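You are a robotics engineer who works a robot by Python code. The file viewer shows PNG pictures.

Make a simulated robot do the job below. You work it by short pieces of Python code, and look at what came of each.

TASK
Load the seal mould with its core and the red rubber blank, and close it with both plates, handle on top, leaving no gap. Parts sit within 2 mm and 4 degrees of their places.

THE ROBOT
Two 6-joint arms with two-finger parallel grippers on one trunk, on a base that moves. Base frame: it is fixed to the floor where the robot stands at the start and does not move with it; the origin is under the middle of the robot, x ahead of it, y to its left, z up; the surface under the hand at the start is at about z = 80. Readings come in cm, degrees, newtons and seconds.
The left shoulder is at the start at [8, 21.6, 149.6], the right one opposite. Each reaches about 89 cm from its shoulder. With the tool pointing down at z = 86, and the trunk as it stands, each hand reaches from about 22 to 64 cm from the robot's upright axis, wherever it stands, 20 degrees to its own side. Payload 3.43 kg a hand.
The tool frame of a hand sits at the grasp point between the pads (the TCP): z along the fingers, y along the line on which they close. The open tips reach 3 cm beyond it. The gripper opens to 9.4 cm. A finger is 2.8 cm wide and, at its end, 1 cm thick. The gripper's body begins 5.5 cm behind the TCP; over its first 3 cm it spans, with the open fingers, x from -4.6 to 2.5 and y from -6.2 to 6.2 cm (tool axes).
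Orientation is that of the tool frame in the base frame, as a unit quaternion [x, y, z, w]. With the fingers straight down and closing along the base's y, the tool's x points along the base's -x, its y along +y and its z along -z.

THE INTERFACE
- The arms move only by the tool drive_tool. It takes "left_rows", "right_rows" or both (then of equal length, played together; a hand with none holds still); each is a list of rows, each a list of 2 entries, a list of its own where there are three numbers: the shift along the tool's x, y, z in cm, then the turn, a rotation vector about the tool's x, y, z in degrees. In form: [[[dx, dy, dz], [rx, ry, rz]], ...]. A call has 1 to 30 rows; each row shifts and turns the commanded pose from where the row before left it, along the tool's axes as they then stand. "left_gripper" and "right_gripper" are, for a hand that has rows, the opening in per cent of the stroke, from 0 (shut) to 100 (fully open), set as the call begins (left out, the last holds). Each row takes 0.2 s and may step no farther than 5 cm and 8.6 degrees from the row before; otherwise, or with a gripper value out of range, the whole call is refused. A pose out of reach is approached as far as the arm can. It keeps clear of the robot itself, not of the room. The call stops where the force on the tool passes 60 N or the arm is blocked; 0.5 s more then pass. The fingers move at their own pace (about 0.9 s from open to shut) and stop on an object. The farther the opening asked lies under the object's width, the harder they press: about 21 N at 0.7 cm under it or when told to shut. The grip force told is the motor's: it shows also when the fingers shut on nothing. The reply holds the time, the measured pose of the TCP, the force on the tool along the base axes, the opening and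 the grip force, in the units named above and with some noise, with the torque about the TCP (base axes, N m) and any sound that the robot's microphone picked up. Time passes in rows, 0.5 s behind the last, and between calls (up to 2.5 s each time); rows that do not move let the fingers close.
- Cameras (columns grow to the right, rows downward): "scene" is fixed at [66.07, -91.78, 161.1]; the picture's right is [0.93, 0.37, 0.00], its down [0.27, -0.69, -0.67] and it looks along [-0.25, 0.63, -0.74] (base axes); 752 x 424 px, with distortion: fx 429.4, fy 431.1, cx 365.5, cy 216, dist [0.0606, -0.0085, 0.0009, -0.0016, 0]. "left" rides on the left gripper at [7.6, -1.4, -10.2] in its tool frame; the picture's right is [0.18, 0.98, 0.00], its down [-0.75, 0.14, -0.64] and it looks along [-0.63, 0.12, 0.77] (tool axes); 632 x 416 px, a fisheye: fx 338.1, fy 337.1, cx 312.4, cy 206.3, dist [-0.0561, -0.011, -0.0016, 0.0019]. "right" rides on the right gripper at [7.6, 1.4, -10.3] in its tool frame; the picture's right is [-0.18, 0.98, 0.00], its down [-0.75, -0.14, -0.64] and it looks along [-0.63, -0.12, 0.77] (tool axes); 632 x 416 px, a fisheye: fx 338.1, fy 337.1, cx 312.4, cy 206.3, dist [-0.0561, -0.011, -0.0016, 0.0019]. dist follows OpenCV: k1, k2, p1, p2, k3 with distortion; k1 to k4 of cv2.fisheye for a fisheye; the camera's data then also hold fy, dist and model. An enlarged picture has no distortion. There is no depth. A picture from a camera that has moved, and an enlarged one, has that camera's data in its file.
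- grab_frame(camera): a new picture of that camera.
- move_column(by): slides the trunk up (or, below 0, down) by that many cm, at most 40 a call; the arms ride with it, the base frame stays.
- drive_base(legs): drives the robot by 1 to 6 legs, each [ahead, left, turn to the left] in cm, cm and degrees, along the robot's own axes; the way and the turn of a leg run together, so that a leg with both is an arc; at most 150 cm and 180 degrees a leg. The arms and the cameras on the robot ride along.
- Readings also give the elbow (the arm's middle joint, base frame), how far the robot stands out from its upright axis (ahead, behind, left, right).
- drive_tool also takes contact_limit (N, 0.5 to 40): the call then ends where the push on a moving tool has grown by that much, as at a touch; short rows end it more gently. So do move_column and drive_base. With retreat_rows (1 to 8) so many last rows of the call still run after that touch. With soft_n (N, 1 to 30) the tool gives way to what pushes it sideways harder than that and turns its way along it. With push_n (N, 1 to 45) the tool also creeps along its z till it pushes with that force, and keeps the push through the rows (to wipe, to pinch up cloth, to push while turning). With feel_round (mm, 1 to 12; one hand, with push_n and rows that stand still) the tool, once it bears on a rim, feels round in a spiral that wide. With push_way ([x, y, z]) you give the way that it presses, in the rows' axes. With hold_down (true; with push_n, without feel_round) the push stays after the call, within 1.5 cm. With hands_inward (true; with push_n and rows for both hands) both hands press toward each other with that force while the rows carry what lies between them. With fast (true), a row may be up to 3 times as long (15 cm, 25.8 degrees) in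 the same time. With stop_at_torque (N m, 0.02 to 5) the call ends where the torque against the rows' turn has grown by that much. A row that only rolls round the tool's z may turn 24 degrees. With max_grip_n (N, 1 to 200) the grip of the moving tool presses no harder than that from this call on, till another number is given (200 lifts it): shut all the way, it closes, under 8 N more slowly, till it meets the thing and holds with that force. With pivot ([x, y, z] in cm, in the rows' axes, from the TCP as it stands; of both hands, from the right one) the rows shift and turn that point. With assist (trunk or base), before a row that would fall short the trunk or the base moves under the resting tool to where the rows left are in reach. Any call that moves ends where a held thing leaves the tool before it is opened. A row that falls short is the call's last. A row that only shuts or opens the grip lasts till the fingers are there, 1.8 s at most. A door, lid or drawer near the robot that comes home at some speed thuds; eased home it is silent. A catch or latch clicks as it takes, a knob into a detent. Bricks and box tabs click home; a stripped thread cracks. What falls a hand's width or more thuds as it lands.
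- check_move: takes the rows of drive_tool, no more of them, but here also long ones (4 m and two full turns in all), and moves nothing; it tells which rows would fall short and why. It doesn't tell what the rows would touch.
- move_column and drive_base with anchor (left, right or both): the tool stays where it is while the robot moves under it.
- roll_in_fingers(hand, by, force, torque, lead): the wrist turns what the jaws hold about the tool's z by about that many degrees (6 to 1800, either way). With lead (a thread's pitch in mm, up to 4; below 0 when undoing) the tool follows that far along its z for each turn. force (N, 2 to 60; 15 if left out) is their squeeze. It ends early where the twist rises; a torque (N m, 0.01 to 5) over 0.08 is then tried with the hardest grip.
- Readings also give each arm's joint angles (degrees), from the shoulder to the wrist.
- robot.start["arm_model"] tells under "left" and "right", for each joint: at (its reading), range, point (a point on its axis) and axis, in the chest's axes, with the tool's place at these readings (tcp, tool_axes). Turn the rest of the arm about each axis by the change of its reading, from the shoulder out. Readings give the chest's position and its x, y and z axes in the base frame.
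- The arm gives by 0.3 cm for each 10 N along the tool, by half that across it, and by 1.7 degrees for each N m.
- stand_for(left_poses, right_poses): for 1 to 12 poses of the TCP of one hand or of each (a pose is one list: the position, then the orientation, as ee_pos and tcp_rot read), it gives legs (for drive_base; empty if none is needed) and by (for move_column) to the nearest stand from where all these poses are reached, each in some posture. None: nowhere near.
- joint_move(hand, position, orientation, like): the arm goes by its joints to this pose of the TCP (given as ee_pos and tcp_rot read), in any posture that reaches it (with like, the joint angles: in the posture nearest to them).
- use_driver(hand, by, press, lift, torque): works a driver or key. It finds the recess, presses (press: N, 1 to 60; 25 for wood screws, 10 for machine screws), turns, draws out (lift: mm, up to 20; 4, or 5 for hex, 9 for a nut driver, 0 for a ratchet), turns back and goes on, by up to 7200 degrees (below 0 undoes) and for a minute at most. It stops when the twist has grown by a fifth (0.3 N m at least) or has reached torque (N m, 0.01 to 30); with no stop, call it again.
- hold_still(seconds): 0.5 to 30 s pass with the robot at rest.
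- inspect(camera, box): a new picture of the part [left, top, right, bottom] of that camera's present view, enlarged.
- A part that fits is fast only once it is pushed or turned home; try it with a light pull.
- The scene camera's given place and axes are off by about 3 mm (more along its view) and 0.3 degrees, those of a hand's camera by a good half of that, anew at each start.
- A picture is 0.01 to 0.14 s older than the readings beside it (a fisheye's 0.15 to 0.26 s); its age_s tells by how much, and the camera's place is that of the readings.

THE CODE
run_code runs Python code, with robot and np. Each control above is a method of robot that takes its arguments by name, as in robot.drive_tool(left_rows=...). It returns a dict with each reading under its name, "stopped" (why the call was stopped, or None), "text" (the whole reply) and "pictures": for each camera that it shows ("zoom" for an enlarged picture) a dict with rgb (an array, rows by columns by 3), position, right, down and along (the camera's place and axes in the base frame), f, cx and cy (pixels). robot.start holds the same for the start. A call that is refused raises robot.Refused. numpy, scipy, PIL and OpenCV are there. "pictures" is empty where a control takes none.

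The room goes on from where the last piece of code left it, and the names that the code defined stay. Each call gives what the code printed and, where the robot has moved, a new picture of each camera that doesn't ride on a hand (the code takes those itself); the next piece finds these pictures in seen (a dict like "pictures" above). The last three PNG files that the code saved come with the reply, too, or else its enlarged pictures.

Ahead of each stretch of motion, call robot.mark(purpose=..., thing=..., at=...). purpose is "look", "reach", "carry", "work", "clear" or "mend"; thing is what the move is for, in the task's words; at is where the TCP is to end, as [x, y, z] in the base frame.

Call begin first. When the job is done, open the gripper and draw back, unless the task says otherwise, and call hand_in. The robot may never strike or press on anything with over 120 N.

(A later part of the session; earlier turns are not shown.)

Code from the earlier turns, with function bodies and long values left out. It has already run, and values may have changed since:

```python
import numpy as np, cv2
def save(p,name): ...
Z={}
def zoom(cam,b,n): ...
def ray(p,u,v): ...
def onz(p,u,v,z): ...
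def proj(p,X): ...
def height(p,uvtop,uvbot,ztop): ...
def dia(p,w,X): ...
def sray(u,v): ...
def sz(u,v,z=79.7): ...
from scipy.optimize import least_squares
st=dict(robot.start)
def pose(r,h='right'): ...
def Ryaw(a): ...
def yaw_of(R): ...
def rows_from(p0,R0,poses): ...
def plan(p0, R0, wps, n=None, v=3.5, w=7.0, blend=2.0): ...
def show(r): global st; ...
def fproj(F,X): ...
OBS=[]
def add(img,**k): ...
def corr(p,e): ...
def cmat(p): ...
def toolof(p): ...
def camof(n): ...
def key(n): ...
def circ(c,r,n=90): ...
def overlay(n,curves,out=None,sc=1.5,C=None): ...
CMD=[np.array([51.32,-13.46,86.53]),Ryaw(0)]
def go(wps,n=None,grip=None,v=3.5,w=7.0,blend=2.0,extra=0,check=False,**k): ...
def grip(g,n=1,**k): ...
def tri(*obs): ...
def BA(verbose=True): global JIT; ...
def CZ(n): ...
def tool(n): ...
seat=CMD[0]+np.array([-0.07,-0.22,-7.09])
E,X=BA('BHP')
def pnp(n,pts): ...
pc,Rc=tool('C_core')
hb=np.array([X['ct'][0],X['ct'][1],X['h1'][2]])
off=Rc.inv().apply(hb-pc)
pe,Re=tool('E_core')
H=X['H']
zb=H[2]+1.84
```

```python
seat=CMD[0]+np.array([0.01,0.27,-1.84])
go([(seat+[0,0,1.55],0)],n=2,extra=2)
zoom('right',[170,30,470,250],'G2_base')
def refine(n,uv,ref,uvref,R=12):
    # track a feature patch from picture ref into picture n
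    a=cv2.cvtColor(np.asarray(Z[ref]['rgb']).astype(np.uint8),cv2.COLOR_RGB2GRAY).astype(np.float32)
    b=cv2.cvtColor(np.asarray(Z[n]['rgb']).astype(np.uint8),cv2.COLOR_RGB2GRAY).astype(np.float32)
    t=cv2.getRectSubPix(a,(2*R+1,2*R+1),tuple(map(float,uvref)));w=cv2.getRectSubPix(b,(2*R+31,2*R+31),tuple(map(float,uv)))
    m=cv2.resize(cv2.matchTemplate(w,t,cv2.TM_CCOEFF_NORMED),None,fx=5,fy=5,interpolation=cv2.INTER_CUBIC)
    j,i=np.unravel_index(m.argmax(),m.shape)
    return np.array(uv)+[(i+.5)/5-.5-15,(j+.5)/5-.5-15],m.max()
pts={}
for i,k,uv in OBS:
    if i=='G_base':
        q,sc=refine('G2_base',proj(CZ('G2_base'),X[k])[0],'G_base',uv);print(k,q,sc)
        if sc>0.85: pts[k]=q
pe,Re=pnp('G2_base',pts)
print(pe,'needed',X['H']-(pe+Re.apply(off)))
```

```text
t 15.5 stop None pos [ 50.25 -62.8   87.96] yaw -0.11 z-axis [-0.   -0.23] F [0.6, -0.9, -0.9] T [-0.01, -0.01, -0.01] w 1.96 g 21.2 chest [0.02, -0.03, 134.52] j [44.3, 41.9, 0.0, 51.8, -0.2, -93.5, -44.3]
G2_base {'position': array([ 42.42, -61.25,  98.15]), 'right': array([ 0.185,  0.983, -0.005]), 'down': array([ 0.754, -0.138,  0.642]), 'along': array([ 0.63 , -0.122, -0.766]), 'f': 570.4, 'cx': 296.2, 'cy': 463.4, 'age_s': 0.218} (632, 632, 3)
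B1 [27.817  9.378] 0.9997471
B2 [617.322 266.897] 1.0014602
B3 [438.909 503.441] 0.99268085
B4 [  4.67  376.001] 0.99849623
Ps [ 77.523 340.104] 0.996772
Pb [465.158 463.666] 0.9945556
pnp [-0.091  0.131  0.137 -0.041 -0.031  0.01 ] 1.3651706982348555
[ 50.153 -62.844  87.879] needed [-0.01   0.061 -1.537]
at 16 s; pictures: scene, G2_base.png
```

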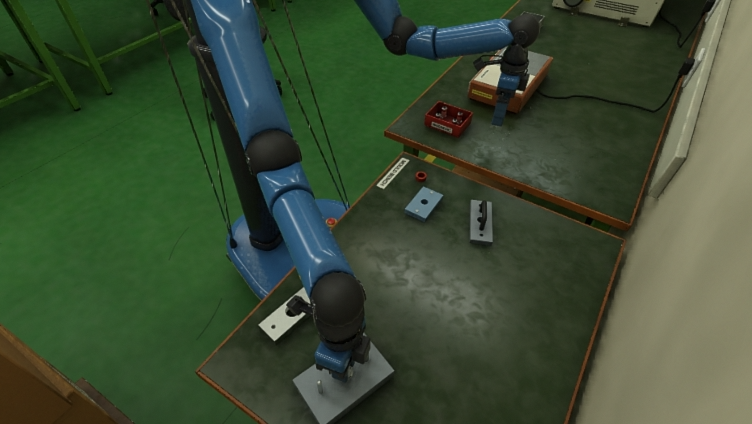

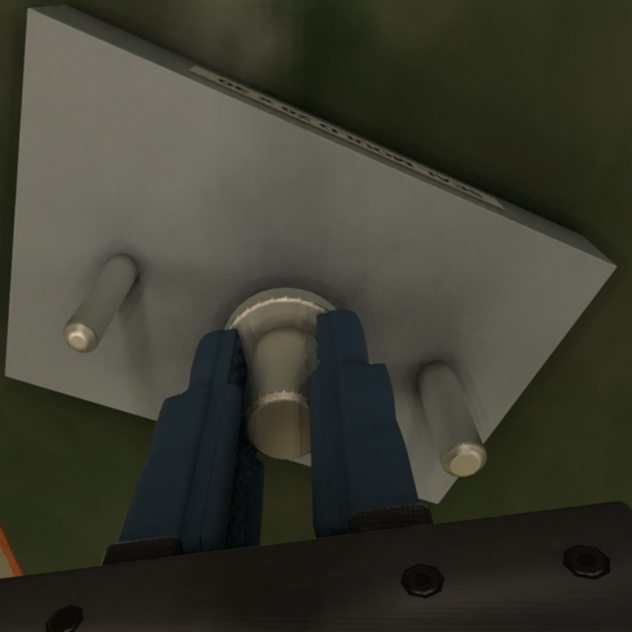

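```python
c0=CMD[0].copy()
r=go([(c0+[0,0.06,-0.3],0),(c0+[0,0.06,-1.8],0)],n=9,blend=0.1,contact_limit=7)
print(r['text'])
zoom('right',[170,30,470,250],'G3_base')
pts={}
for i,k,uv in OBS:
    if i=='G_base':
        q,sc=refine('G3_base',proj(CZ('G3_base'),X[k])[0],'G_base',uv);print(k,q,sc)
        if sc>0.85: pts[k]=q
pe,Re=pnp('G3_base',pts)
print(pe,'needed',X['H']-(pe+Re.apply(off)))
```

```text
t 17.5 stop None pos [ 50.19 -62.83  86.43] yaw -0.00 z-axis [ 0.   -0.34] F [0.1, -2.3, 3.3] T [-0.03, 0.04, 0.02] w 1.96 g 20.9 chest [-0.02, -0.01, 134.53] j [44.1, 42.2, 0.0, 48.5, -0.2, -90.4, -44.1]
time_s: 17.5
left_ee_pos: [62.82, 19.95, 93.0]
left_tcp_rot: [0.0, 1.0, 0.0, 0.0]
left_force: [0.0, -0.8, -0.7]
left_ft_torque: [-0.01, 0.01, 0.02]
left_width: 9.4
left_grasp_force: 0.1
left_joint angles: [-1.6, 34.6, 0.0, 74.0, 0.0, -108.6, 1.5]
left_elbow: [31.44, 20.79, 106.81]
right_ee_pos: [50.19, -62.83, 86.43]
right_tcp_rot: [0.0, 1.0, -0.003, 0.0]
right_force: [0.1, -2.3, 3.3]
right_ft_torque: [-0.03, 0.04, 0.02]
right_width: 1.96
right_grasp_force: 20.9
right_joint angles: [44.1, 42.2, 0.0, 48.5, -0.2, -90.4, -44.1]
right_elbow: [27.5, -40.26, 110.1]
right joints allow a turn about the tool's z of: [210.0, -120.0]
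trunk travel left (down, up): [-67.7, 16.3]
robot x, y, heading: [-0.13, 0.03, -0.2]
stands out: [67.5, 33.2, 30.4, 68.0]
chest position: [-0.02, -0.01, 134.53]
chest axes: [[1.0, -0.0001, -0.0001], [0.0001, 1.0, 0.0001], [0.0001, -0.0001, 1.0]]
G3_base {'position': array([ 42.64, -61.25,  96.61]), 'right': array([ 0.186,  0.983, -0.006]), 'down': array([ 0.753, -0.138,  0.644]), 'along': array([ 0.632, -0.124, -0.765]), 'f': 570.4, 'cx': 296.2, 'cy': 463.4, 'age_s': 0.215} (632, 632, 3)
B1 [-10.232   9.127] 0.57257175
B2 [627.945 302.309] 0.47875622
B3 [450.277 524.327] 0.9062694
B4 [ -3.644 406.214] 0.5874098
Ps [ 48.159 374.249] 0.9647511
Pb [475.978 504.052] 0.9737638
pnp [-0.023 -0.013  0.099 -0.115 -0.089  0.117] 5.5303762864962405
[ 50.281 -62.791  86.301] needed [-0.15   0.013  0.041]
at 18 s; pictures: scene, G3_base.png
```

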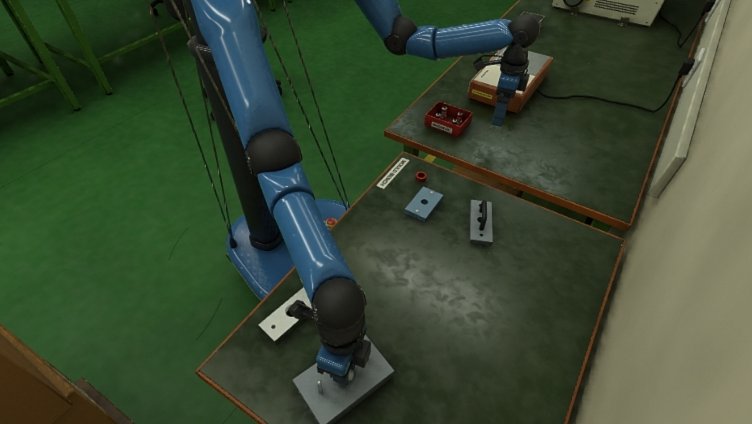

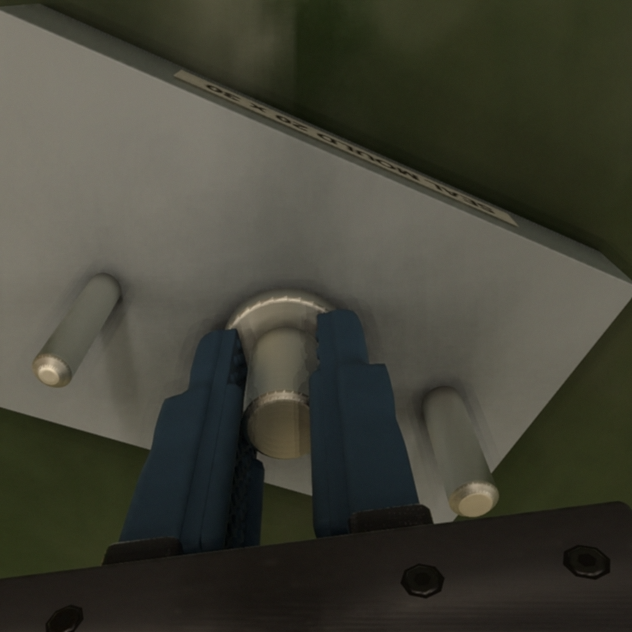

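```python
CORE_SEAT=CMD[0].copy();print(CORE_SEAT)
robot.mark(purpose='clear',thing='core',at=[50.2,-62.8,91.5])
grip(52)
go([([50.2,-62.65,91.5],0)],n=4,extra=0)
zoom('right',[170,10,470,230],'H_base')
wp=[([51,-48,91.5],0),([50.5,-25,88.5],0),([47.4,-3.25,86.3],0)]
go(wp,check=True,blend=5);
```

```text
[ 50.19 -62.59  86.02]
t 18.7 stop None pos [ 50.24 -62.85  86.38] yaw -0.00 z-axis [-0.11 -0.23] F [0.1, 0.5, -0.1] T [0.04, 0.01, -0.01] w 4.91 g 0.2 chest [0.02, -0.01, 134.52] j [44.2, 42.5, 0.0, 47.9, -0.2, -90.3, -44.2]
t 19.9 stop None pos [ 50.21 -62.69  91.71] yaw -0.00 z-axis [-0.11 -0.23] F [-0.9, -0.7, -0.2] T [0.02, 0.02, -0.01] w 4.91 g 0.1 chest [0.01, -0.0, 134.52] j [44.2, 42.0, 0.0, 58.4, -0.2, -100.3, -44.3]
H_base {'position': array([ 42.52, -61.24, 101.95]), 'right': array([ 0.184,  0.983, -0.004]), 'down': array([ 0.754, -0.138,  0.642]), 'along': array([ 0.63 , -0.121, -0.767]), 'f': 548.7, 'cx': 295.9, 'cy': 504.4, 'age_s': 0.21} (632, 632, 3)
23 every row is in reach
at 20 s; pictures: scene, H_base.png
```

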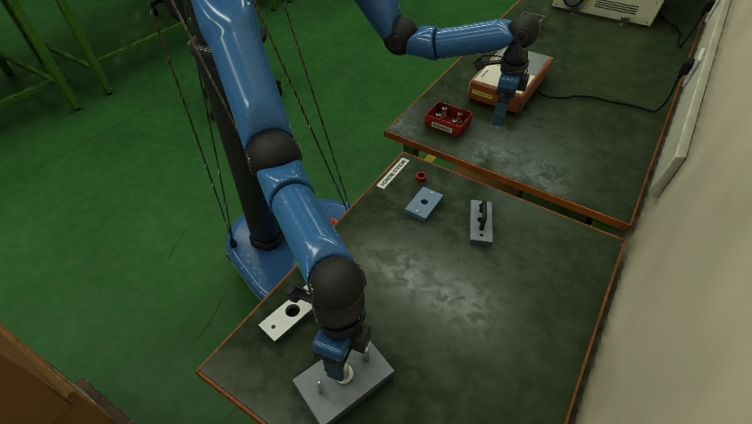

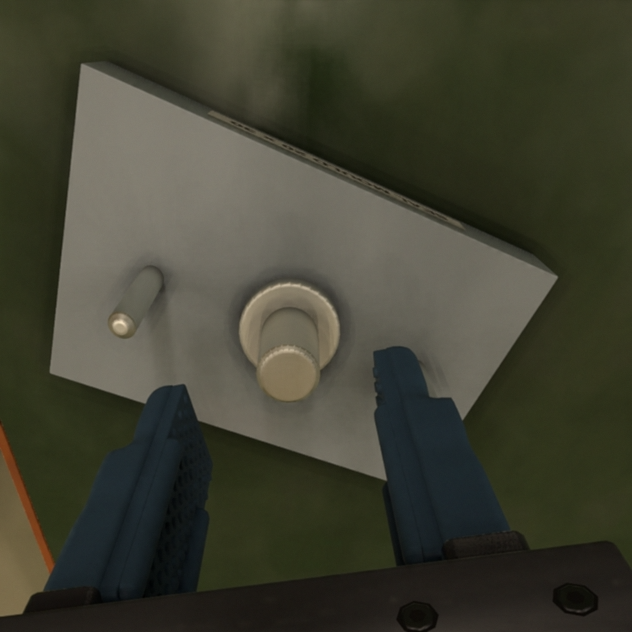

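```python
robot.mark(purpose='reach',thing='red rubber blank',at=[47.4,-3.25,82.9])
go(wp,blend=5,extra=2)
zoom('right',[220,50,420,240],'I_blank')
print(toolof(Z['I_blank'])[0])
```

```text
t 25.0 stop None pos [47.38 -3.29 86.47] yaw -0.00 z-axis [-0.11 -0.23] F [-0.1, 0.6, -0.1] T [0.0, -0.04, 0.01] w 4.91 g 0.1 chest [0.01, 0.01, 134.52] j [-24.9, 13.7, 0.0, 95.0, -0.2, -108.9, 24.9]
I_blank {'position': array([39.81, -1.86, 96.73]), 'right': array([ 0.185,  0.983, -0.003]), 'down': array([ 0.756, -0.14 ,  0.639]), 'along': array([ 0.628, -0.121, -0.769]), 'f': 935.6, 'cx': 289.9, 'cy': 516.0, 'age_s': 0.201} (632, 632, 3)
[47.337 -3.298 86.446]
at 25 s; pictures: scene, I_blank.png
```

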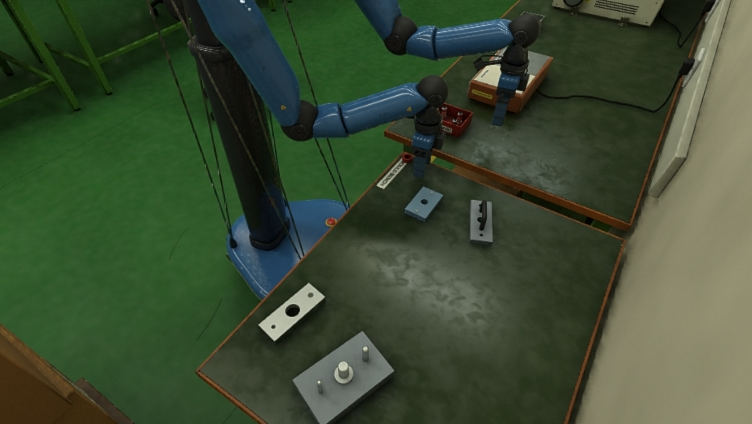

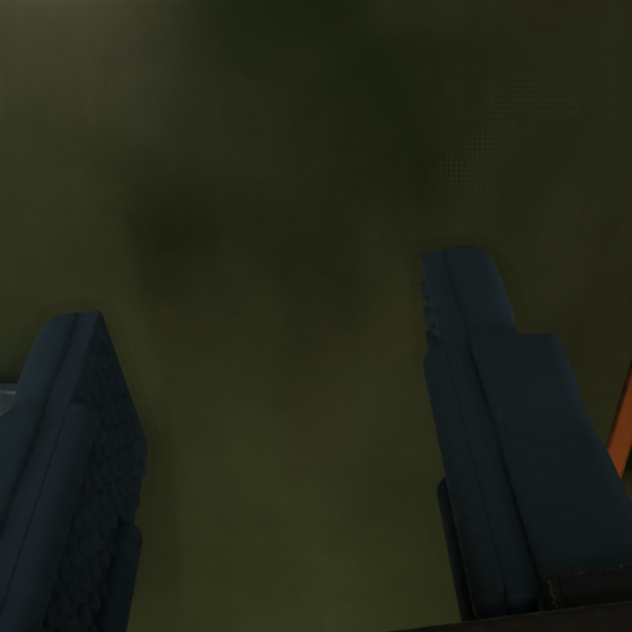

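```python
print(st['text'])
F=robot.grab_frame(camera='right')['pictures']['right'];save(F,'F.png')
zoom('scene',[378,130,448,195],'S_blank')
Lf=robot.grab_frame(camera='left')['pictures']['left'];save(Lf,'Lf.png')
```

```text
time_s: 25.0
left_ee_pos: [62.84, 19.98, 92.98]
left_tcp_rot: [0.0, 1.0, 0.0, 0.0]
left_force: [0.3, -0.3, -0.1]
left_mean force: [0.07, 0.18, 0.54]
left_ft_torque: [0.01, -0.02, -0.02]
left_width: 9.4
left_grasp_force: 0.1
left_joint angles: [-1.6, 34.6, 0.0, 74.0, 0.0, -108.6, 1.5]
left_elbow: [31.44, 20.79, 106.81]
right_ee_pos: [47.38, -3.29, 86.47]
right_tcp_rot: [0.0, 1.0, -0.002, -0.001]
right_force: [-0.1, 0.6, -0.1]
right_mean force: [-0.27, 0.01, 0.27]
right_ft_torque: [0.0, -0.04, 0.01]
right_width: 4.91
right_grasp_force: 0.1
right_joint angles: [-24.9, 13.7, 0.0, 95.0, -0.2, -108.9, 24.9]
right_elbow: [18.91, -16.38, 100.28]
right joints allow a turn about the tool's z of: [140.0, -190.0]
trunk travel left (down, up): [-67.8, 16.2]
robot x, y, heading: [-0.13, 0.03, -0.2]
stands out: [67.5, 33.2, 30.5, 30.8]
chest position: [0.01, 0.01, 134.52]
chest axes: [[1.0, 0.0, -0.0003], [0.0, 1.0, 0.0], [0.0003, 0.0, 1.0]]
S_blank {'position': array([ 66.07, -91.78, 161.1 ]), 'right': array([0.93 , 0.368, 0.   ]), 'down': array([ 0.272, -0.687, -0.674]), 'along': array([-0.248,  0.626, -0.739]), 'f': 2794.7, 'cx': 67.3, 'cy': 556.3, 'age_s': 0.049} (421, 752, 3)
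at 25 s; pictures: F.png, S_blank.png, Lf.png
```

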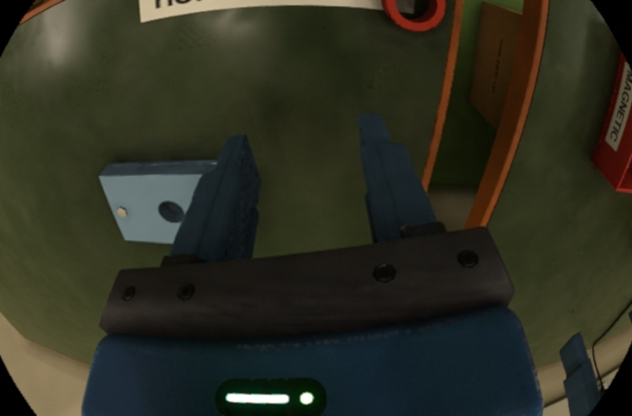

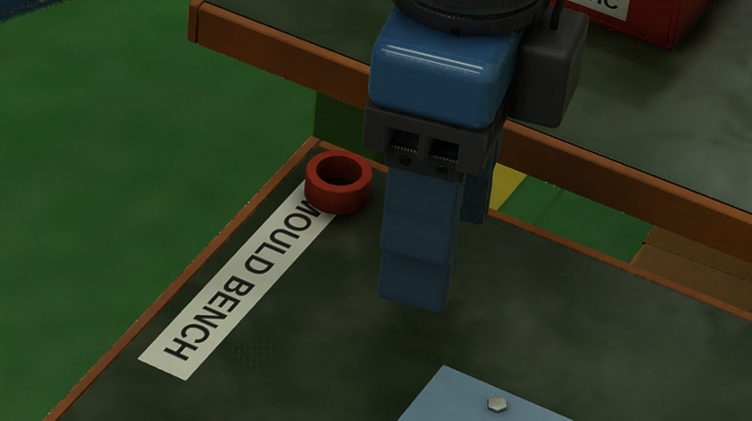

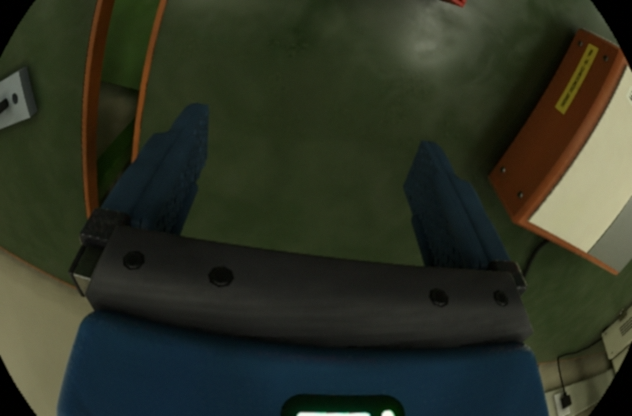

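```python
zoom('right',[365,0,465,60],'I_blank2')
b=onz(CZ('S_blank'),339,170,81.1);print(b)
overlay('S_blank',[circ(b,1.48),circ(b,1.03)])
overlay('I_blank2',[circ(b,1.48),circ(b,1.03)])
print('table corner',onz(CZ('S_blank'),314,138,79.65),onz(CZ('S_blank'),752,315,79.65))
print('table2 edge',onz(CZ('S_blank'),190,2,79.65),onz(CZ('S_blank'),752,215,79.65))
```

```text
I_blank2 {'position': array([39.81, -1.86, 96.73]), 'right': array([ 0.185,  0.983, -0.003]), 'down': array([ 0.756, -0.14 ,  0.639]), 'along': array([ 0.628, -0.121, -0.769]), 'f': 1467.4, 'cx': -249.9, 'cy': 1261.9, 'age_s': 0.201} (632, 632, 3)
[41.392  2.992 81.1  ]
table corner [39.168  6.472 79.65 ] [60.484  1.997 79.65 ]
table2 edge [30.306 14.154 79.65 ] [59.062  8.537 79.65 ]
at 25 s; pictures: I_blank2.png, S_blank_o.png, I_blank2_o.png
```

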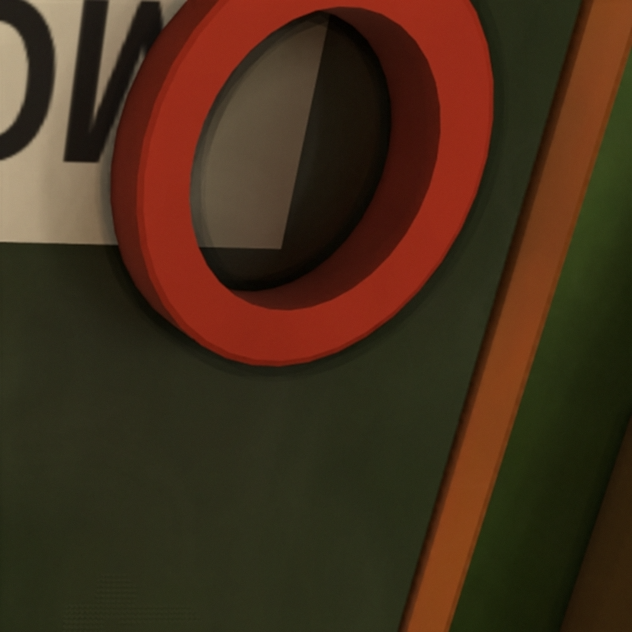

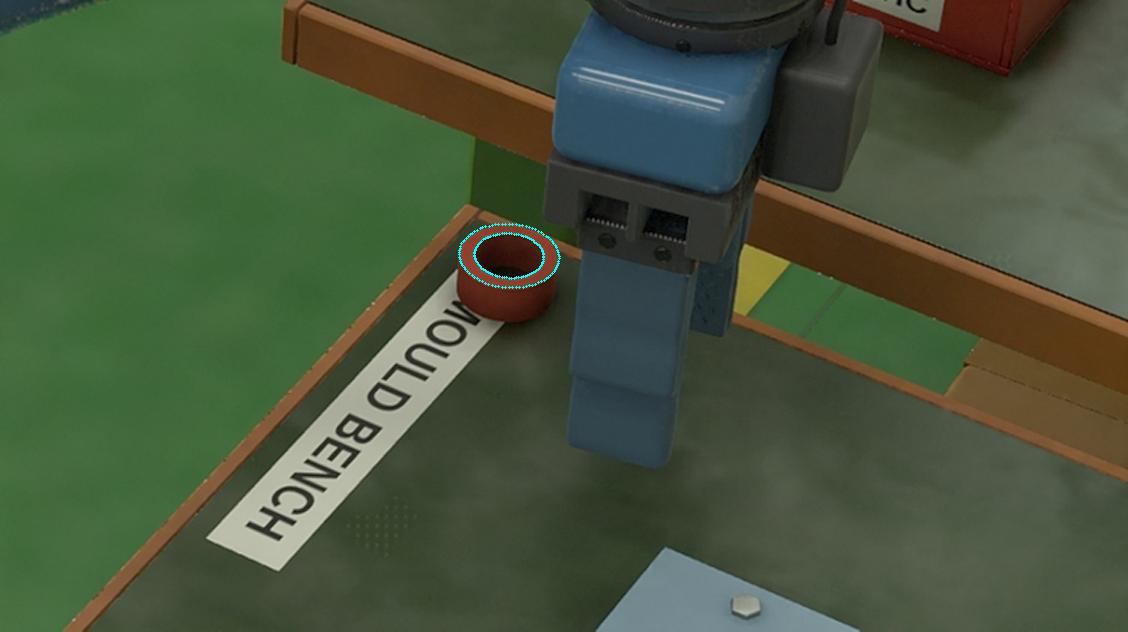

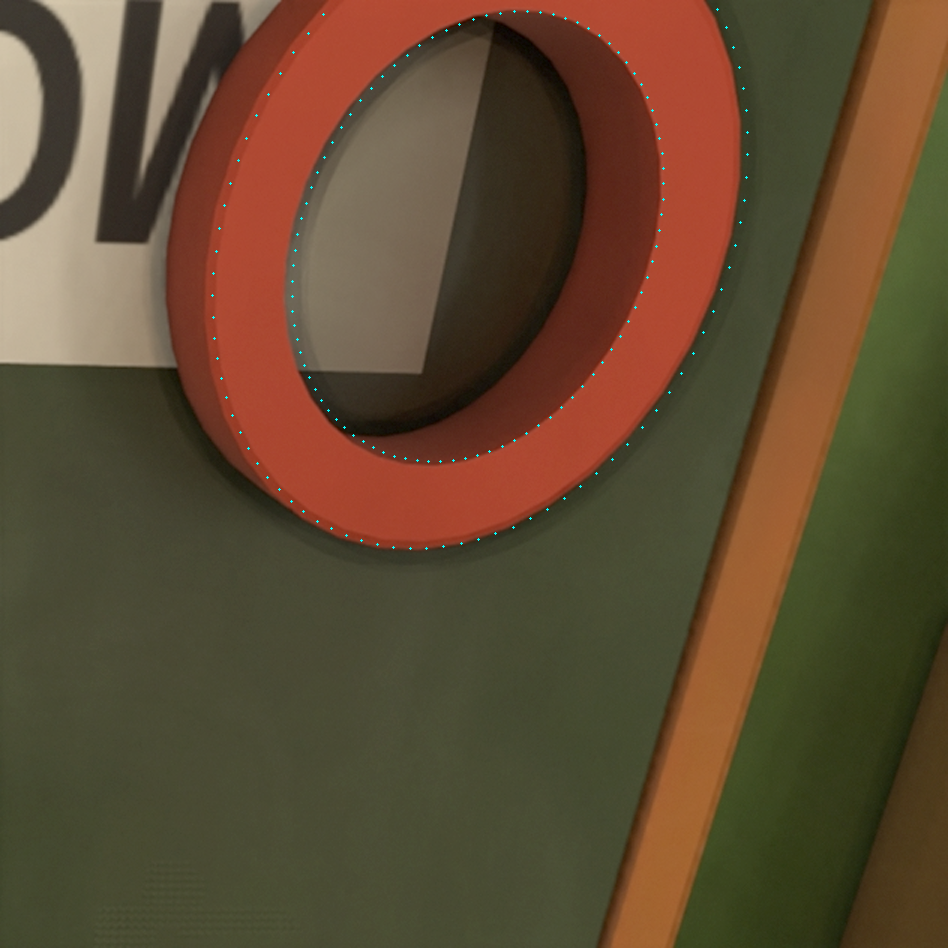

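```python
def fray(F,u,v):
    K=np.array([[F['f'],0,F['cx']],[0,F['fy'],F['cy']],[0,0,1]])
    x,y=cv2.fisheye.undistortPoints(np.array([[[u,v]]],float),K,np.array(F['dist']))[0,0]
    d=F['along']+x*F['right']+y*F['down'];return F['position'],d/np.linalg.norm(d)
o1,d1=ray(CZ('S_blank'),203,2);_,d2=ray(CZ('S_blank'),752,213);n=np.cross(d1,d2)
for uv in [(549,30),(535,120),(503,215)]:
    o,d=fray(F,*uv);t=((o1-o)@n)/(d@n);print(o+t*d)
o1,d1=ray(CZ('S_blank'),318,138);_,d2=ray(CZ('S_blank'),752,315);n=np.cross(d1,d2)
for uv in [(462,30),(450,110),(433,180)]:
    o,d=fray(F,*uv);t=((o1-o)@n)/(d@n);print('own',o+t*d)
```

```text
[42.788 11.947 79.67 ]
[49.931 12.193 78.274]
[59.69  11.362 77.327]
own [43.163  5.392 79.937]
own [48.045  4.57  79.738]
own [52.948  3.537 79.72 ]
at 25 s; pictures: none, as the robot has not moved
```

```python
robot.mark(purpose='reach',thing='red rubber blank',at=[41.4,2.95,82.9])
go([([41.42,3.0,85.2],0)],n=6,extra=2)
zoom('right',[220,50,420,240],'J_blank')
print(toolof(Z['J_blank'])[0])
def edgefit(n,model,x0,C=None,chan=None,R=10,iters=4,prior=None):
    # model(x)-> list of (points Nx3, tangents Nx3); snaps to the strongest edge along the normal
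    C=C or CZ(n);im=np.asarray(Z[n]['rgb']).astype(np.float32)
    im=cv2.GaussianBlur(im if chan is None else chan(im),(0,0),0.8)
    if im.ndim==2: im=im[...,None]
    x=np.array(x0,float)
    for it in range(iters):
        P,T=model(x);uv=proj(C,P);t=proj(C,P+1e-3*T)-uv;t/=np.linalg.norm(t,axis=1)[:,None];nm=np.stack([-t[:,1],t[:,0]],1)
        r=max(3,R/(it+1));s=np.arange(-r,r+.01,.25);g=uv[:,None]+s[None,:,None]*nm[:,None]
        v=cv2.remap(im,g[...,0].astype(np.float32),g[...,1].astype(np.float32),cv2.INTER_LINEAR,borderMode=cv2.BORDER_REPLICATE).reshape(len(P),len(s),-1)
        d=np.linalg.norm(v[:,4:]-v[:,:-4],axis=2);k=d.argmax(1);ok=(d.max(1)>2.5)&(k>0)&(k<d.shape[1]-1)&(uv>3).all(1)&(uv<np.array(im.shape[1::-1])-4).all(1)
        q=uv+s[k+2][:,None]*nm
        f=lambda y:np.r_[((proj(C,model(y)[0])-q)*nm).sum(1)[ok],(prior(y) if prior else [])]
        so=least_squares(f,x,loss='cauchy',f_scale=0.7);x=so.x
    print('edgefit',n,x,'n',ok.sum(),'med',np.median(np.abs(so.fun)))
    return x
def circT(c,r,a0=0,a1=360,n=60):
    a=np.radians(np.linspace(a0,a1,n,endpoint=False));return np.array(c)+r*np.stack([np.cos(a),np.sin(a),0*a],1),np.stack([-np.sin(a),np.cos(a),0*a],1)
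def cat(l): return np.vstack([a for a,_ in l]),np.vstack([b for _,b in l])
red=lambda im:im[...,0]-0.3*im[...,1]
mod=lambda x:cat([circT([x[0],x[1],81.1],x[2]),circT([x[0],x[1],81.1],x[3],-80,80)])
xb=edgefit('J_blank',mod,[41.39,2.95,1.04,1.46],chan=red,R=14)
overlay('J_blank',[mod(xb)[0],circ([xb[0],xb[1],79.65],1.48)])
```

```text
t 26.7 stop None pos [41.5   2.73 85.39] yaw -0.00 z-axis [-0.11 -0.23] F [-0.5, 0.5, -0.7] T [-0.04, 0.03, -0.01] w 4.91 g 0.0 chest [0.01, 0.01, 134.52] j [-36.2, 10.1, 0.0, 97.8, -0.1, -108.1, 36.1]
J_blank {'position': array([33.68,  4.26, 95.64]), 'right': array([ 0.185,  0.983, -0.004]), 'down': array([ 0.755, -0.139,  0.641]), 'along': array([ 0.629, -0.122, -0.767]), 'f': 935.6, 'cx': 289.9, 'cy': 516.0, 'age_s': 0.198} (632, 632, 3)
[41.224  2.806 85.371]
edgefit J_blank [41.388  2.93   1.039  1.46 ] n 120 med 0.230622394646136
at 27 s; pictures: scene, J_blank.png, J_blank_o.png
```

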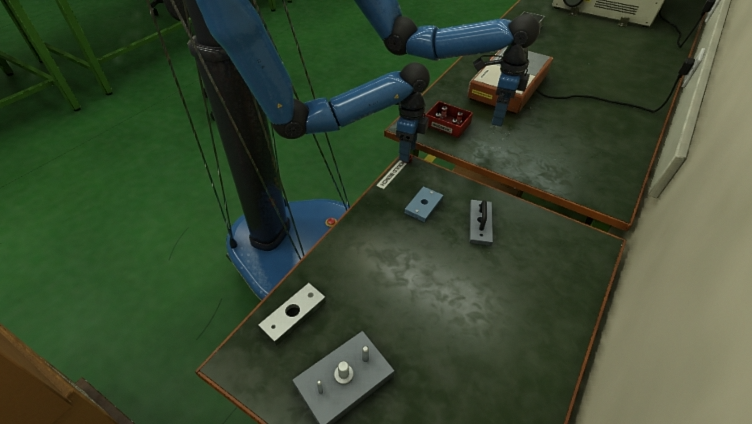

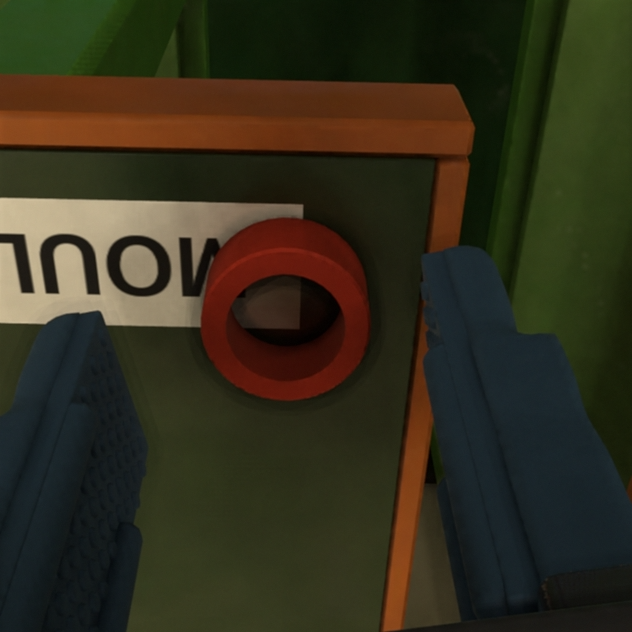

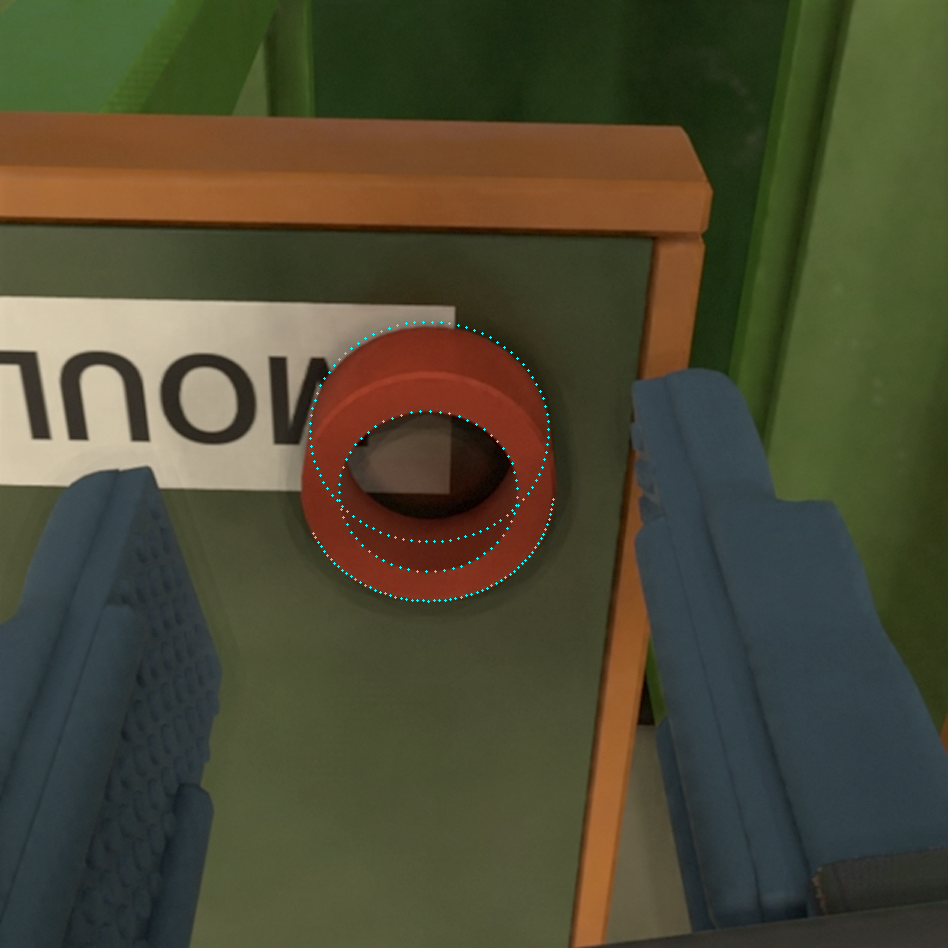

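```python
go([(CMD[0]+[0.16,0.16,-2.37],0)],n=5,contact_limit=6)
r=grip(0,max_grip_n=10)
zoom('right',[220,70,420,260],'K_blank')
pk,Rk=toolof(Z['K_blank']);print(pk)
```

```text
t 28.2 stop None pos [41.62  2.99 83.01] yaw -0.00 z-axis [-0.11 -0.11] F [0.0, -0.1, 3.3] T [0.07, 0.03, -0.03] w 4.92 g 0.1 chest [-0.04, -0.0, 134.53] j [-36.3, 10.1, 0.0, 93.6, -0.1, -103.8, 36.2]
t 30.1 stop None pos [41.64  3.   83.  ] yaw -0.00 z-axis [0. 0.] F [-0.3, -0.6, 3.6] T [-0.03, 0.06, -0.04] w 2.89 g 9.9 chest [-0.04, 0.01, 134.53] j [-36.2, 10.1, 0.0, 93.6, 0.0, -103.7, 36.2]
K_blank {'position': array([33.84,  4.54, 93.19]), 'right': array([ 0.183,  0.983, -0.001]), 'down': array([ 0.754, -0.14 ,  0.641]), 'along': array([ 0.63 , -0.118, -0.767]), 'f': 959.1, 'cx': 289.9, 'cy': 452.7, 'age_s': 0.226} (632, 632, 3)
[41.397  3.136 82.924]
at 30 s; pictures: scene, K_blank.png
```

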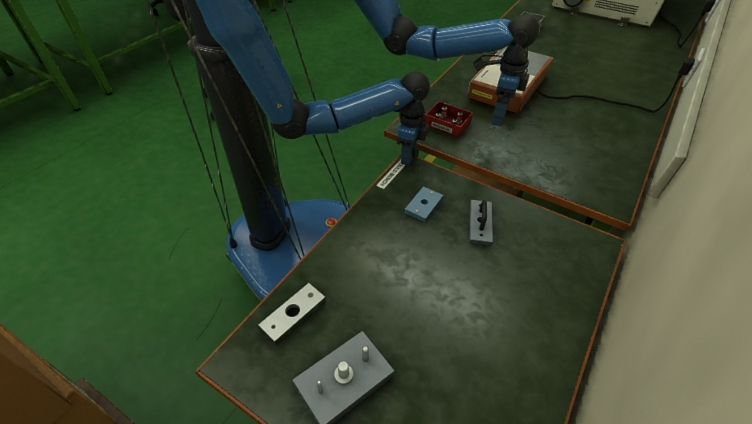

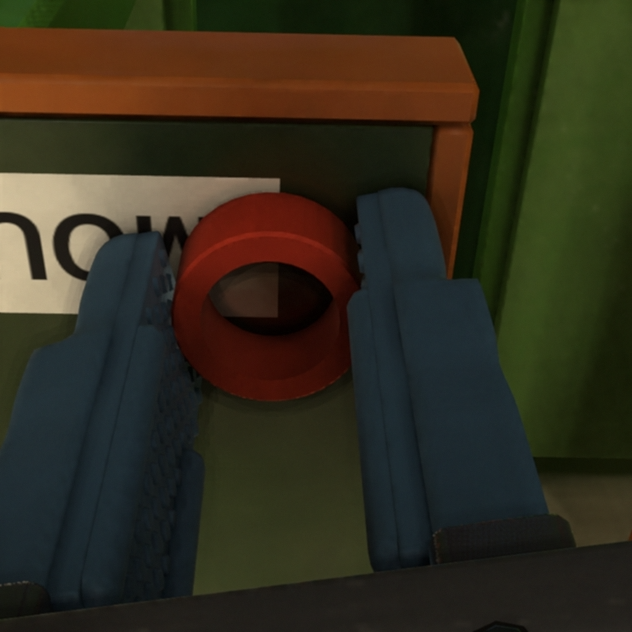

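```python
robot.mark(purpose='carry',thing='red rubber blank',at=[50.2,-62.8,86.1])
c0=CMD[0].copy()
wp=[(c0+[0,0,3.2],0),([49.5,-25,88.3],0),([50.2,-48,91.3],0),([50.19,-58,91.2],0),([50.19,-62.6,90.2],0)]
rows=plan(CMD[0],CMD[1],wp,v=3.8,blend=2.5);print(len(rows),[np.round(r[0],2).tolist() for r in rows[:5]])
ck=robot.check_move(right_rows=rows)['text'];print(ck)
if ck.startswith('every'):
    go(wp,v=3.8,blend=2.5,extra=3)
    zoom('right',[170,10,470,230],'M_base')
    zoom('right',[220,70,420,260],'M_blank')
```

```text
25 [[0.0, 0.0, -0.3], [0.0, 0.0, -0.9], [-0.13, -0.46, -1.07], [-0.34, -1.21, -0.94], [-0.7, -2.47, -0.33]]
every row is in reach
t 35.9 stop None pos [ 50.26 -62.64  90.43] yaw -0.00 z-axis [0. 0.] F [0.1, -0.3, -0.1] T [0.02, -0.01, -0.03] w 2.89 g 9.7 chest [0.01, -0.0, 134.52] j [44.3, 42.0, 0.0, 56.1, 0.0, -98.1, -44.3]
M_base {'position': array([ 42.58, -61.26, 100.61]), 'right': array([ 0.182,  0.983, -0.001]), 'down': array([ 0.755, -0.14 ,  0.641]), 'along': array([ 0.63 , -0.117, -0.768]), 'f': 548.7, 'cx': 295.9, 'cy': 504.4, 'age_s': 0.199} (632, 632, 3)
M_blank {'position': array([ 42.58, -61.26, 100.61]), 'right': array([ 0.182,  0.983, -0.001]), 'down': array([ 0.755, -0.14 ,  0.641]), 'along': array([ 0.63 , -0.117, -0.768]), 'f': 959.1, 'cx': 289.9, 'cy': 452.7, 'age_s': 0.199} (632, 632, 3)
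at 36 s; pictures: scene, M_base.png, M_blank.png
```

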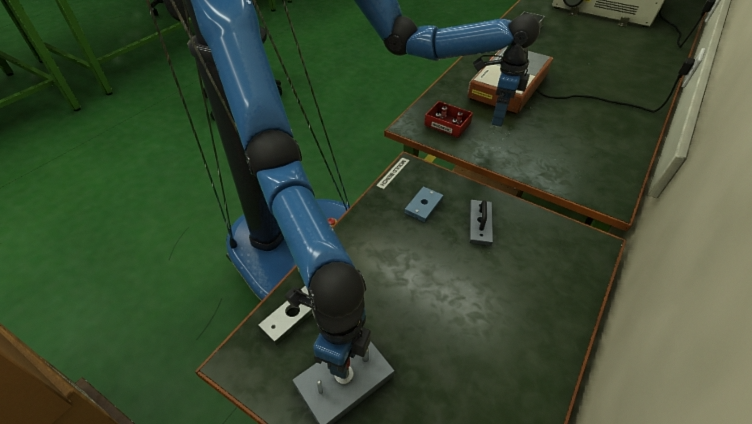

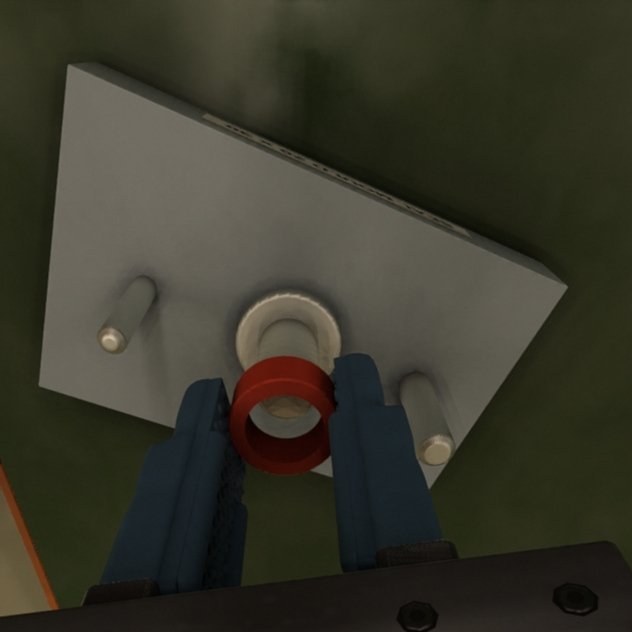

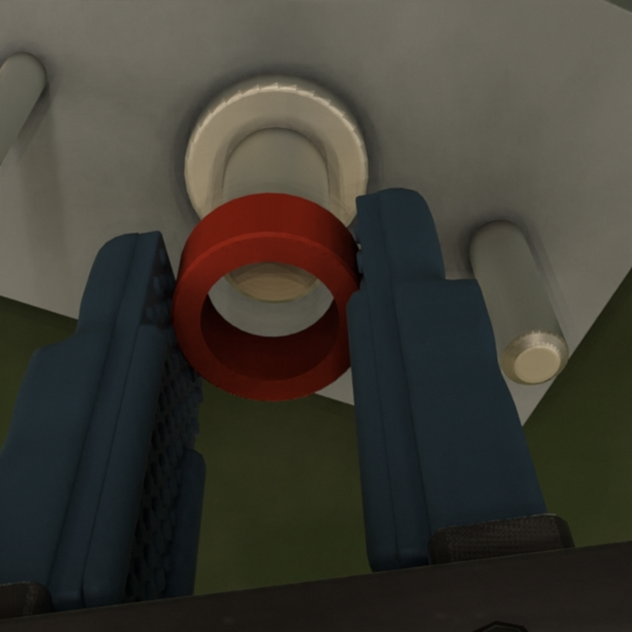

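```python
pe,Re=pnp('M_base',dict(B1=(68,66),B2=(568,287),B4=(39,385),Ps=(110,340),Pb=(436,454)))
C=CZ('M_blank')
mod=lambda x:cat([circT(x[:3],1.039),circT(x[:3],1.46,-60,60)])
g0=pe+Re.apply([0,0,1.85])
xb=edgefit('M_blank',mod,g0,chan=red,R=14)
print('blank top in tool',Re.inv().apply(xb-pe))
H=X['H']
modc=lambda x:cat([circT([x[0],x[1],H[2]+0.3],x[2],70,110),circT([x[0],x[1],H[2]+0.3],x[2],235,275),circT([x[0],x[1],H[2]+.58],1.0,120,220),circT([x[0],x[1],H[2]+3.62],1.0,-50,30)])
xc=edgefit('M_blank',modc,[H[0],H[1],1.8],R=6)
print('H',H,'core',xc,'blank',xb,'shift',xc[:2]-xb[:2],H[:2]-xb[:2])
overlay('M_blank',[mod(xb)[0],circ(xb-[0,0,1.4],1.46),circ(xb-[0,0,1.4],1.039),modc(xc)[0],circ([xc[0],xc[1],H[2]],1.8)])
```

```text
pnp [-0.079  0.067 -0.01  -0.013 -0.039 -0.021] 0.8904540590221188
edgefit M_blank [ 50.061 -62.783  88.447] n 109 med 0.2842700816278469
blank top in tool [ 0.1   -0.036  1.944]
edgefit M_blank [ 50.219 -62.794   1.81 ] n 222 med 0.7501796059204164
H [ 50.196 -62.838  82.263] core [ 50.219 -62.794   1.81 ] blank [ 50.061 -62.783  88.447] shift [ 0.158 -0.011] [ 0.135 -0.055]
at 36 s; pictures: M_blank_o.png
```

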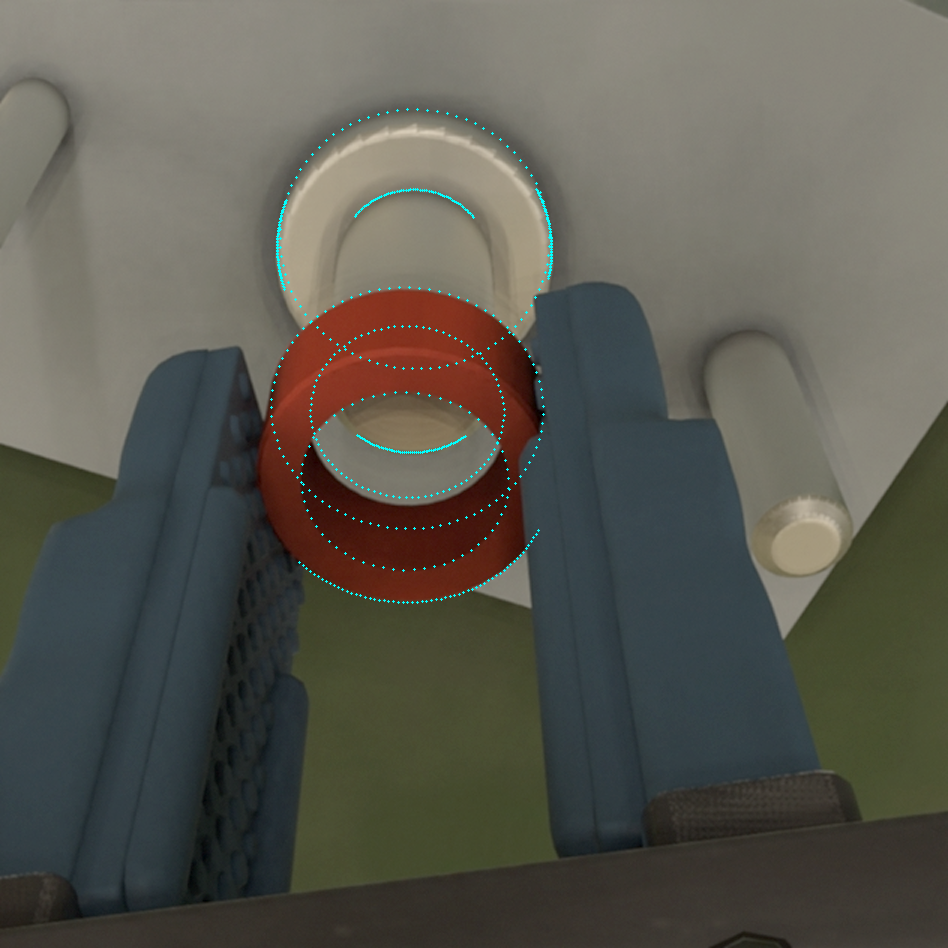

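```python
c0=CMD[0].copy()
r=go([(c0+[0.15,-0.02,-0.45],0),(c0+[0.15,-0.02,-4.35],0)],n=14,blend=0.1,contact_limit=5,extra=2)
print(r.get('right_mean force'))
zoom('right',[170,30,470,250],'N_base')
zoom('right',[220,70,420,260],'N_blank')
print(toolof(Z['N_base'])[0])
```

```text
t 39.2 stop None pos [ 50.34 -62.79  86.29] yaw -0.00 z-axis [0. 0.] F [-0.5, 0.8, 3.9] T [0.02, 0.01, 0.02] w 2.89 g 10.1 chest [-0.04, 0.04, 134.53] j [44.2, 42.8, 0.0, 46.9, 0.0, -89.8, -44.2]
[-1.03, -0.26, 2.87]
N_base {'position': array([ 42.74, -61.18,  96.45]), 'right': array([0.185, 0.983, 0.   ]), 'down': array([ 0.753, -0.142,  0.642]), 'along': array([ 0.631, -0.118, -0.766]), 'f': 570.4, 'cx': 296.2, 'cy': 463.4, 'age_s': 0.209} (632, 632, 3)
N_blank {'position': array([ 42.74, -61.18,  96.45]), 'right': array([0.185, 0.983, 0.   ]), 'down': array([ 0.753, -0.142,  0.642]), 'along': array([ 0.631, -0.118, -0.766]), 'f': 959.1, 'cx': 289.9, 'cy': 452.7, 'age_s': 0.209} (632, 632, 3)
[ 50.309 -62.588  86.194]
at 39 s; pictures: scene, N_base.png, N_blank.png
```

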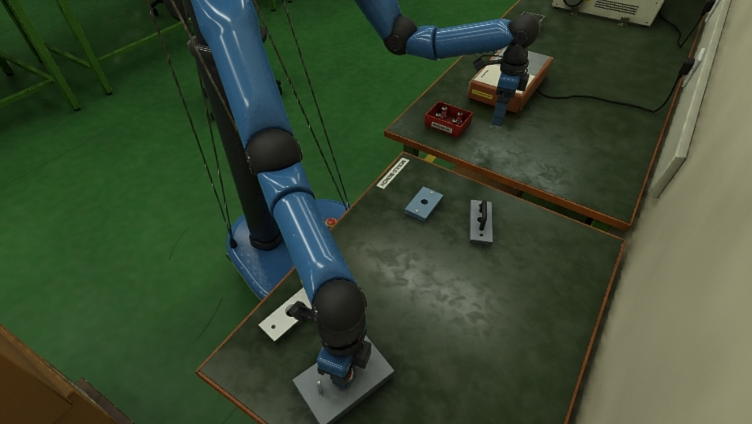

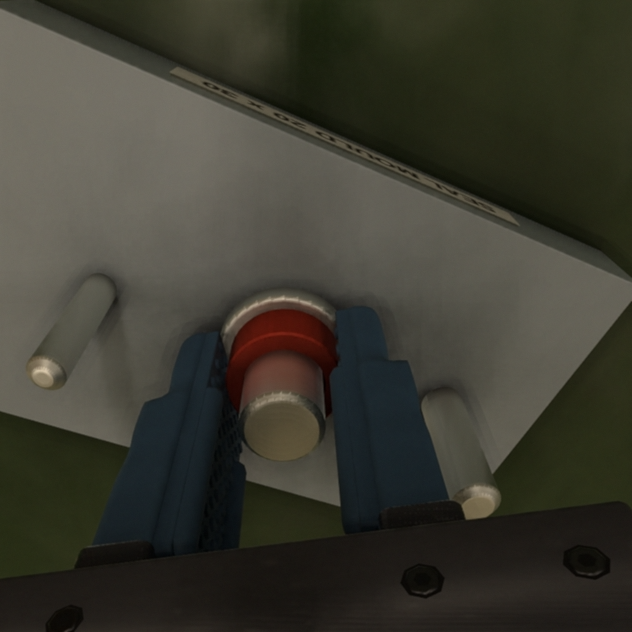

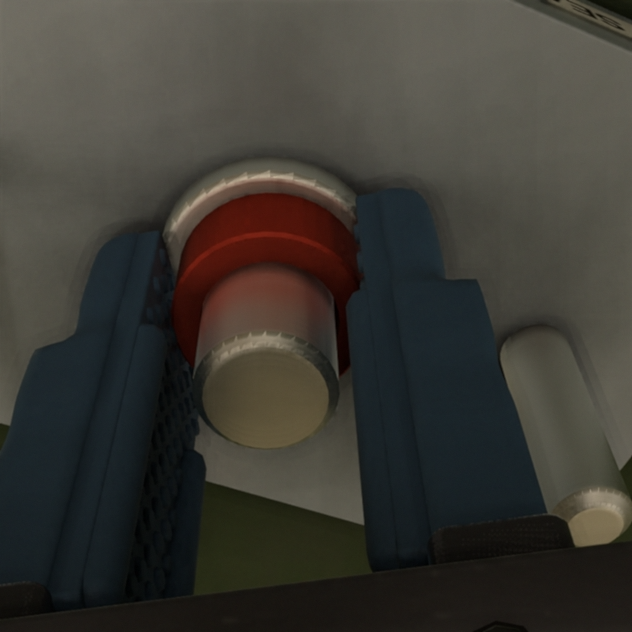

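```python
robot.mark(purpose='clear',thing='red rubber blank',at=[50.3,-62.7,91.3])
grip(48,max_grip_n=200)
c0=CMD[0].copy()
go([([c0[0],c0[1],91.2],0)],n=4)
zoom('right',[170,10,470,230],'O_base')
zoom('scene',[245,270,345,350],'mid2')
a=np.asarray(Z['mid']['rgb']).astype(float);b=np.asarray(Z['mid2']['rgb']).astype(float)
for k in ['m1','m2','m4','ms']:
    uv=[o[2] for o in OBS if o[0]=='mid' and o[1]==k][0];print(k,uv,refine('mid2',uv,'mid',uv))
mc=np.mean([X[k] for k in ['m1','m2','m3','m4']],0);d=X['mb']-X['ms'];ym=np.degrees(np.arctan2(d[1],d[0]));print(mc,ym)
wp=[([42,-58,90.8],36),([mc[0],mc[1],87.3],ym)]
go(wp,check=True,blend=3);
```

```text
t 40.7 stop None pos [ 50.27 -62.67  86.15] yaw -0.00 z-axis [-0.11  0.  ] F [-0.2, 0.4, -0.7] T [-0.02, -0.02, 0.04] w 4.45 g 0.1 chest [0.02, -0.02, 134.52] j [44.2, 42.3, 0.0, 47.7, 0.0, -90.1, -44.2]
t 41.9 stop None pos [ 50.32 -62.71  91.52] yaw -0.00 z-axis [0. 0.] F [0.2, -0.1, 0.4] T [0.01, 0.0, 0.01] w 4.45 g 0.1 chest [0.01, -0.0, 134.52] j [44.1, 42.0, 0.0, 58.0, 0.0, -99.9, -44.2]
O_base {'position': array([ 42.62, -61.18, 101.66]), 'right': array([ 0.183,  0.983, -0.002]), 'down': array([ 0.754, -0.139,  0.641]), 'along': array([ 0.63 , -0.119, -0.767]), 'f': 548.7, 'cx': 295.9, 'cy': 504.4, 'age_s': 0.221} (632, 632, 3)
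mid2 {'position': array([ 66.07, -91.78, 161.1 ]), 'right': array([0.93 , 0.368, 0.   ]), 'down': array([ 0.272, -0.687, -0.674]), 'along': array([-0.248,  0.626, -0.739]), 'f': 2282.4, 'cx': 747.9, 'cy': -284.1, 'age_s': 0.069} (421, 752, 3)
m1 [184. 287.] (array([184., 287.]), np.float32(0.9995318))
m2 [269. 373.] (array([269., 373.]), np.float32(0.9997096))
m4 [447.  69.] (array([435.4,  78.4]), np.float32(0.8737845))
ms [262. 297.] (array([262., 297.]), np.float32(0.9996059))
[ 34.728 -54.172  81.699] 68.88469755212485
14 every row is in reach
at 42 s; pictures: scene, O_base.png, mid2.png
```

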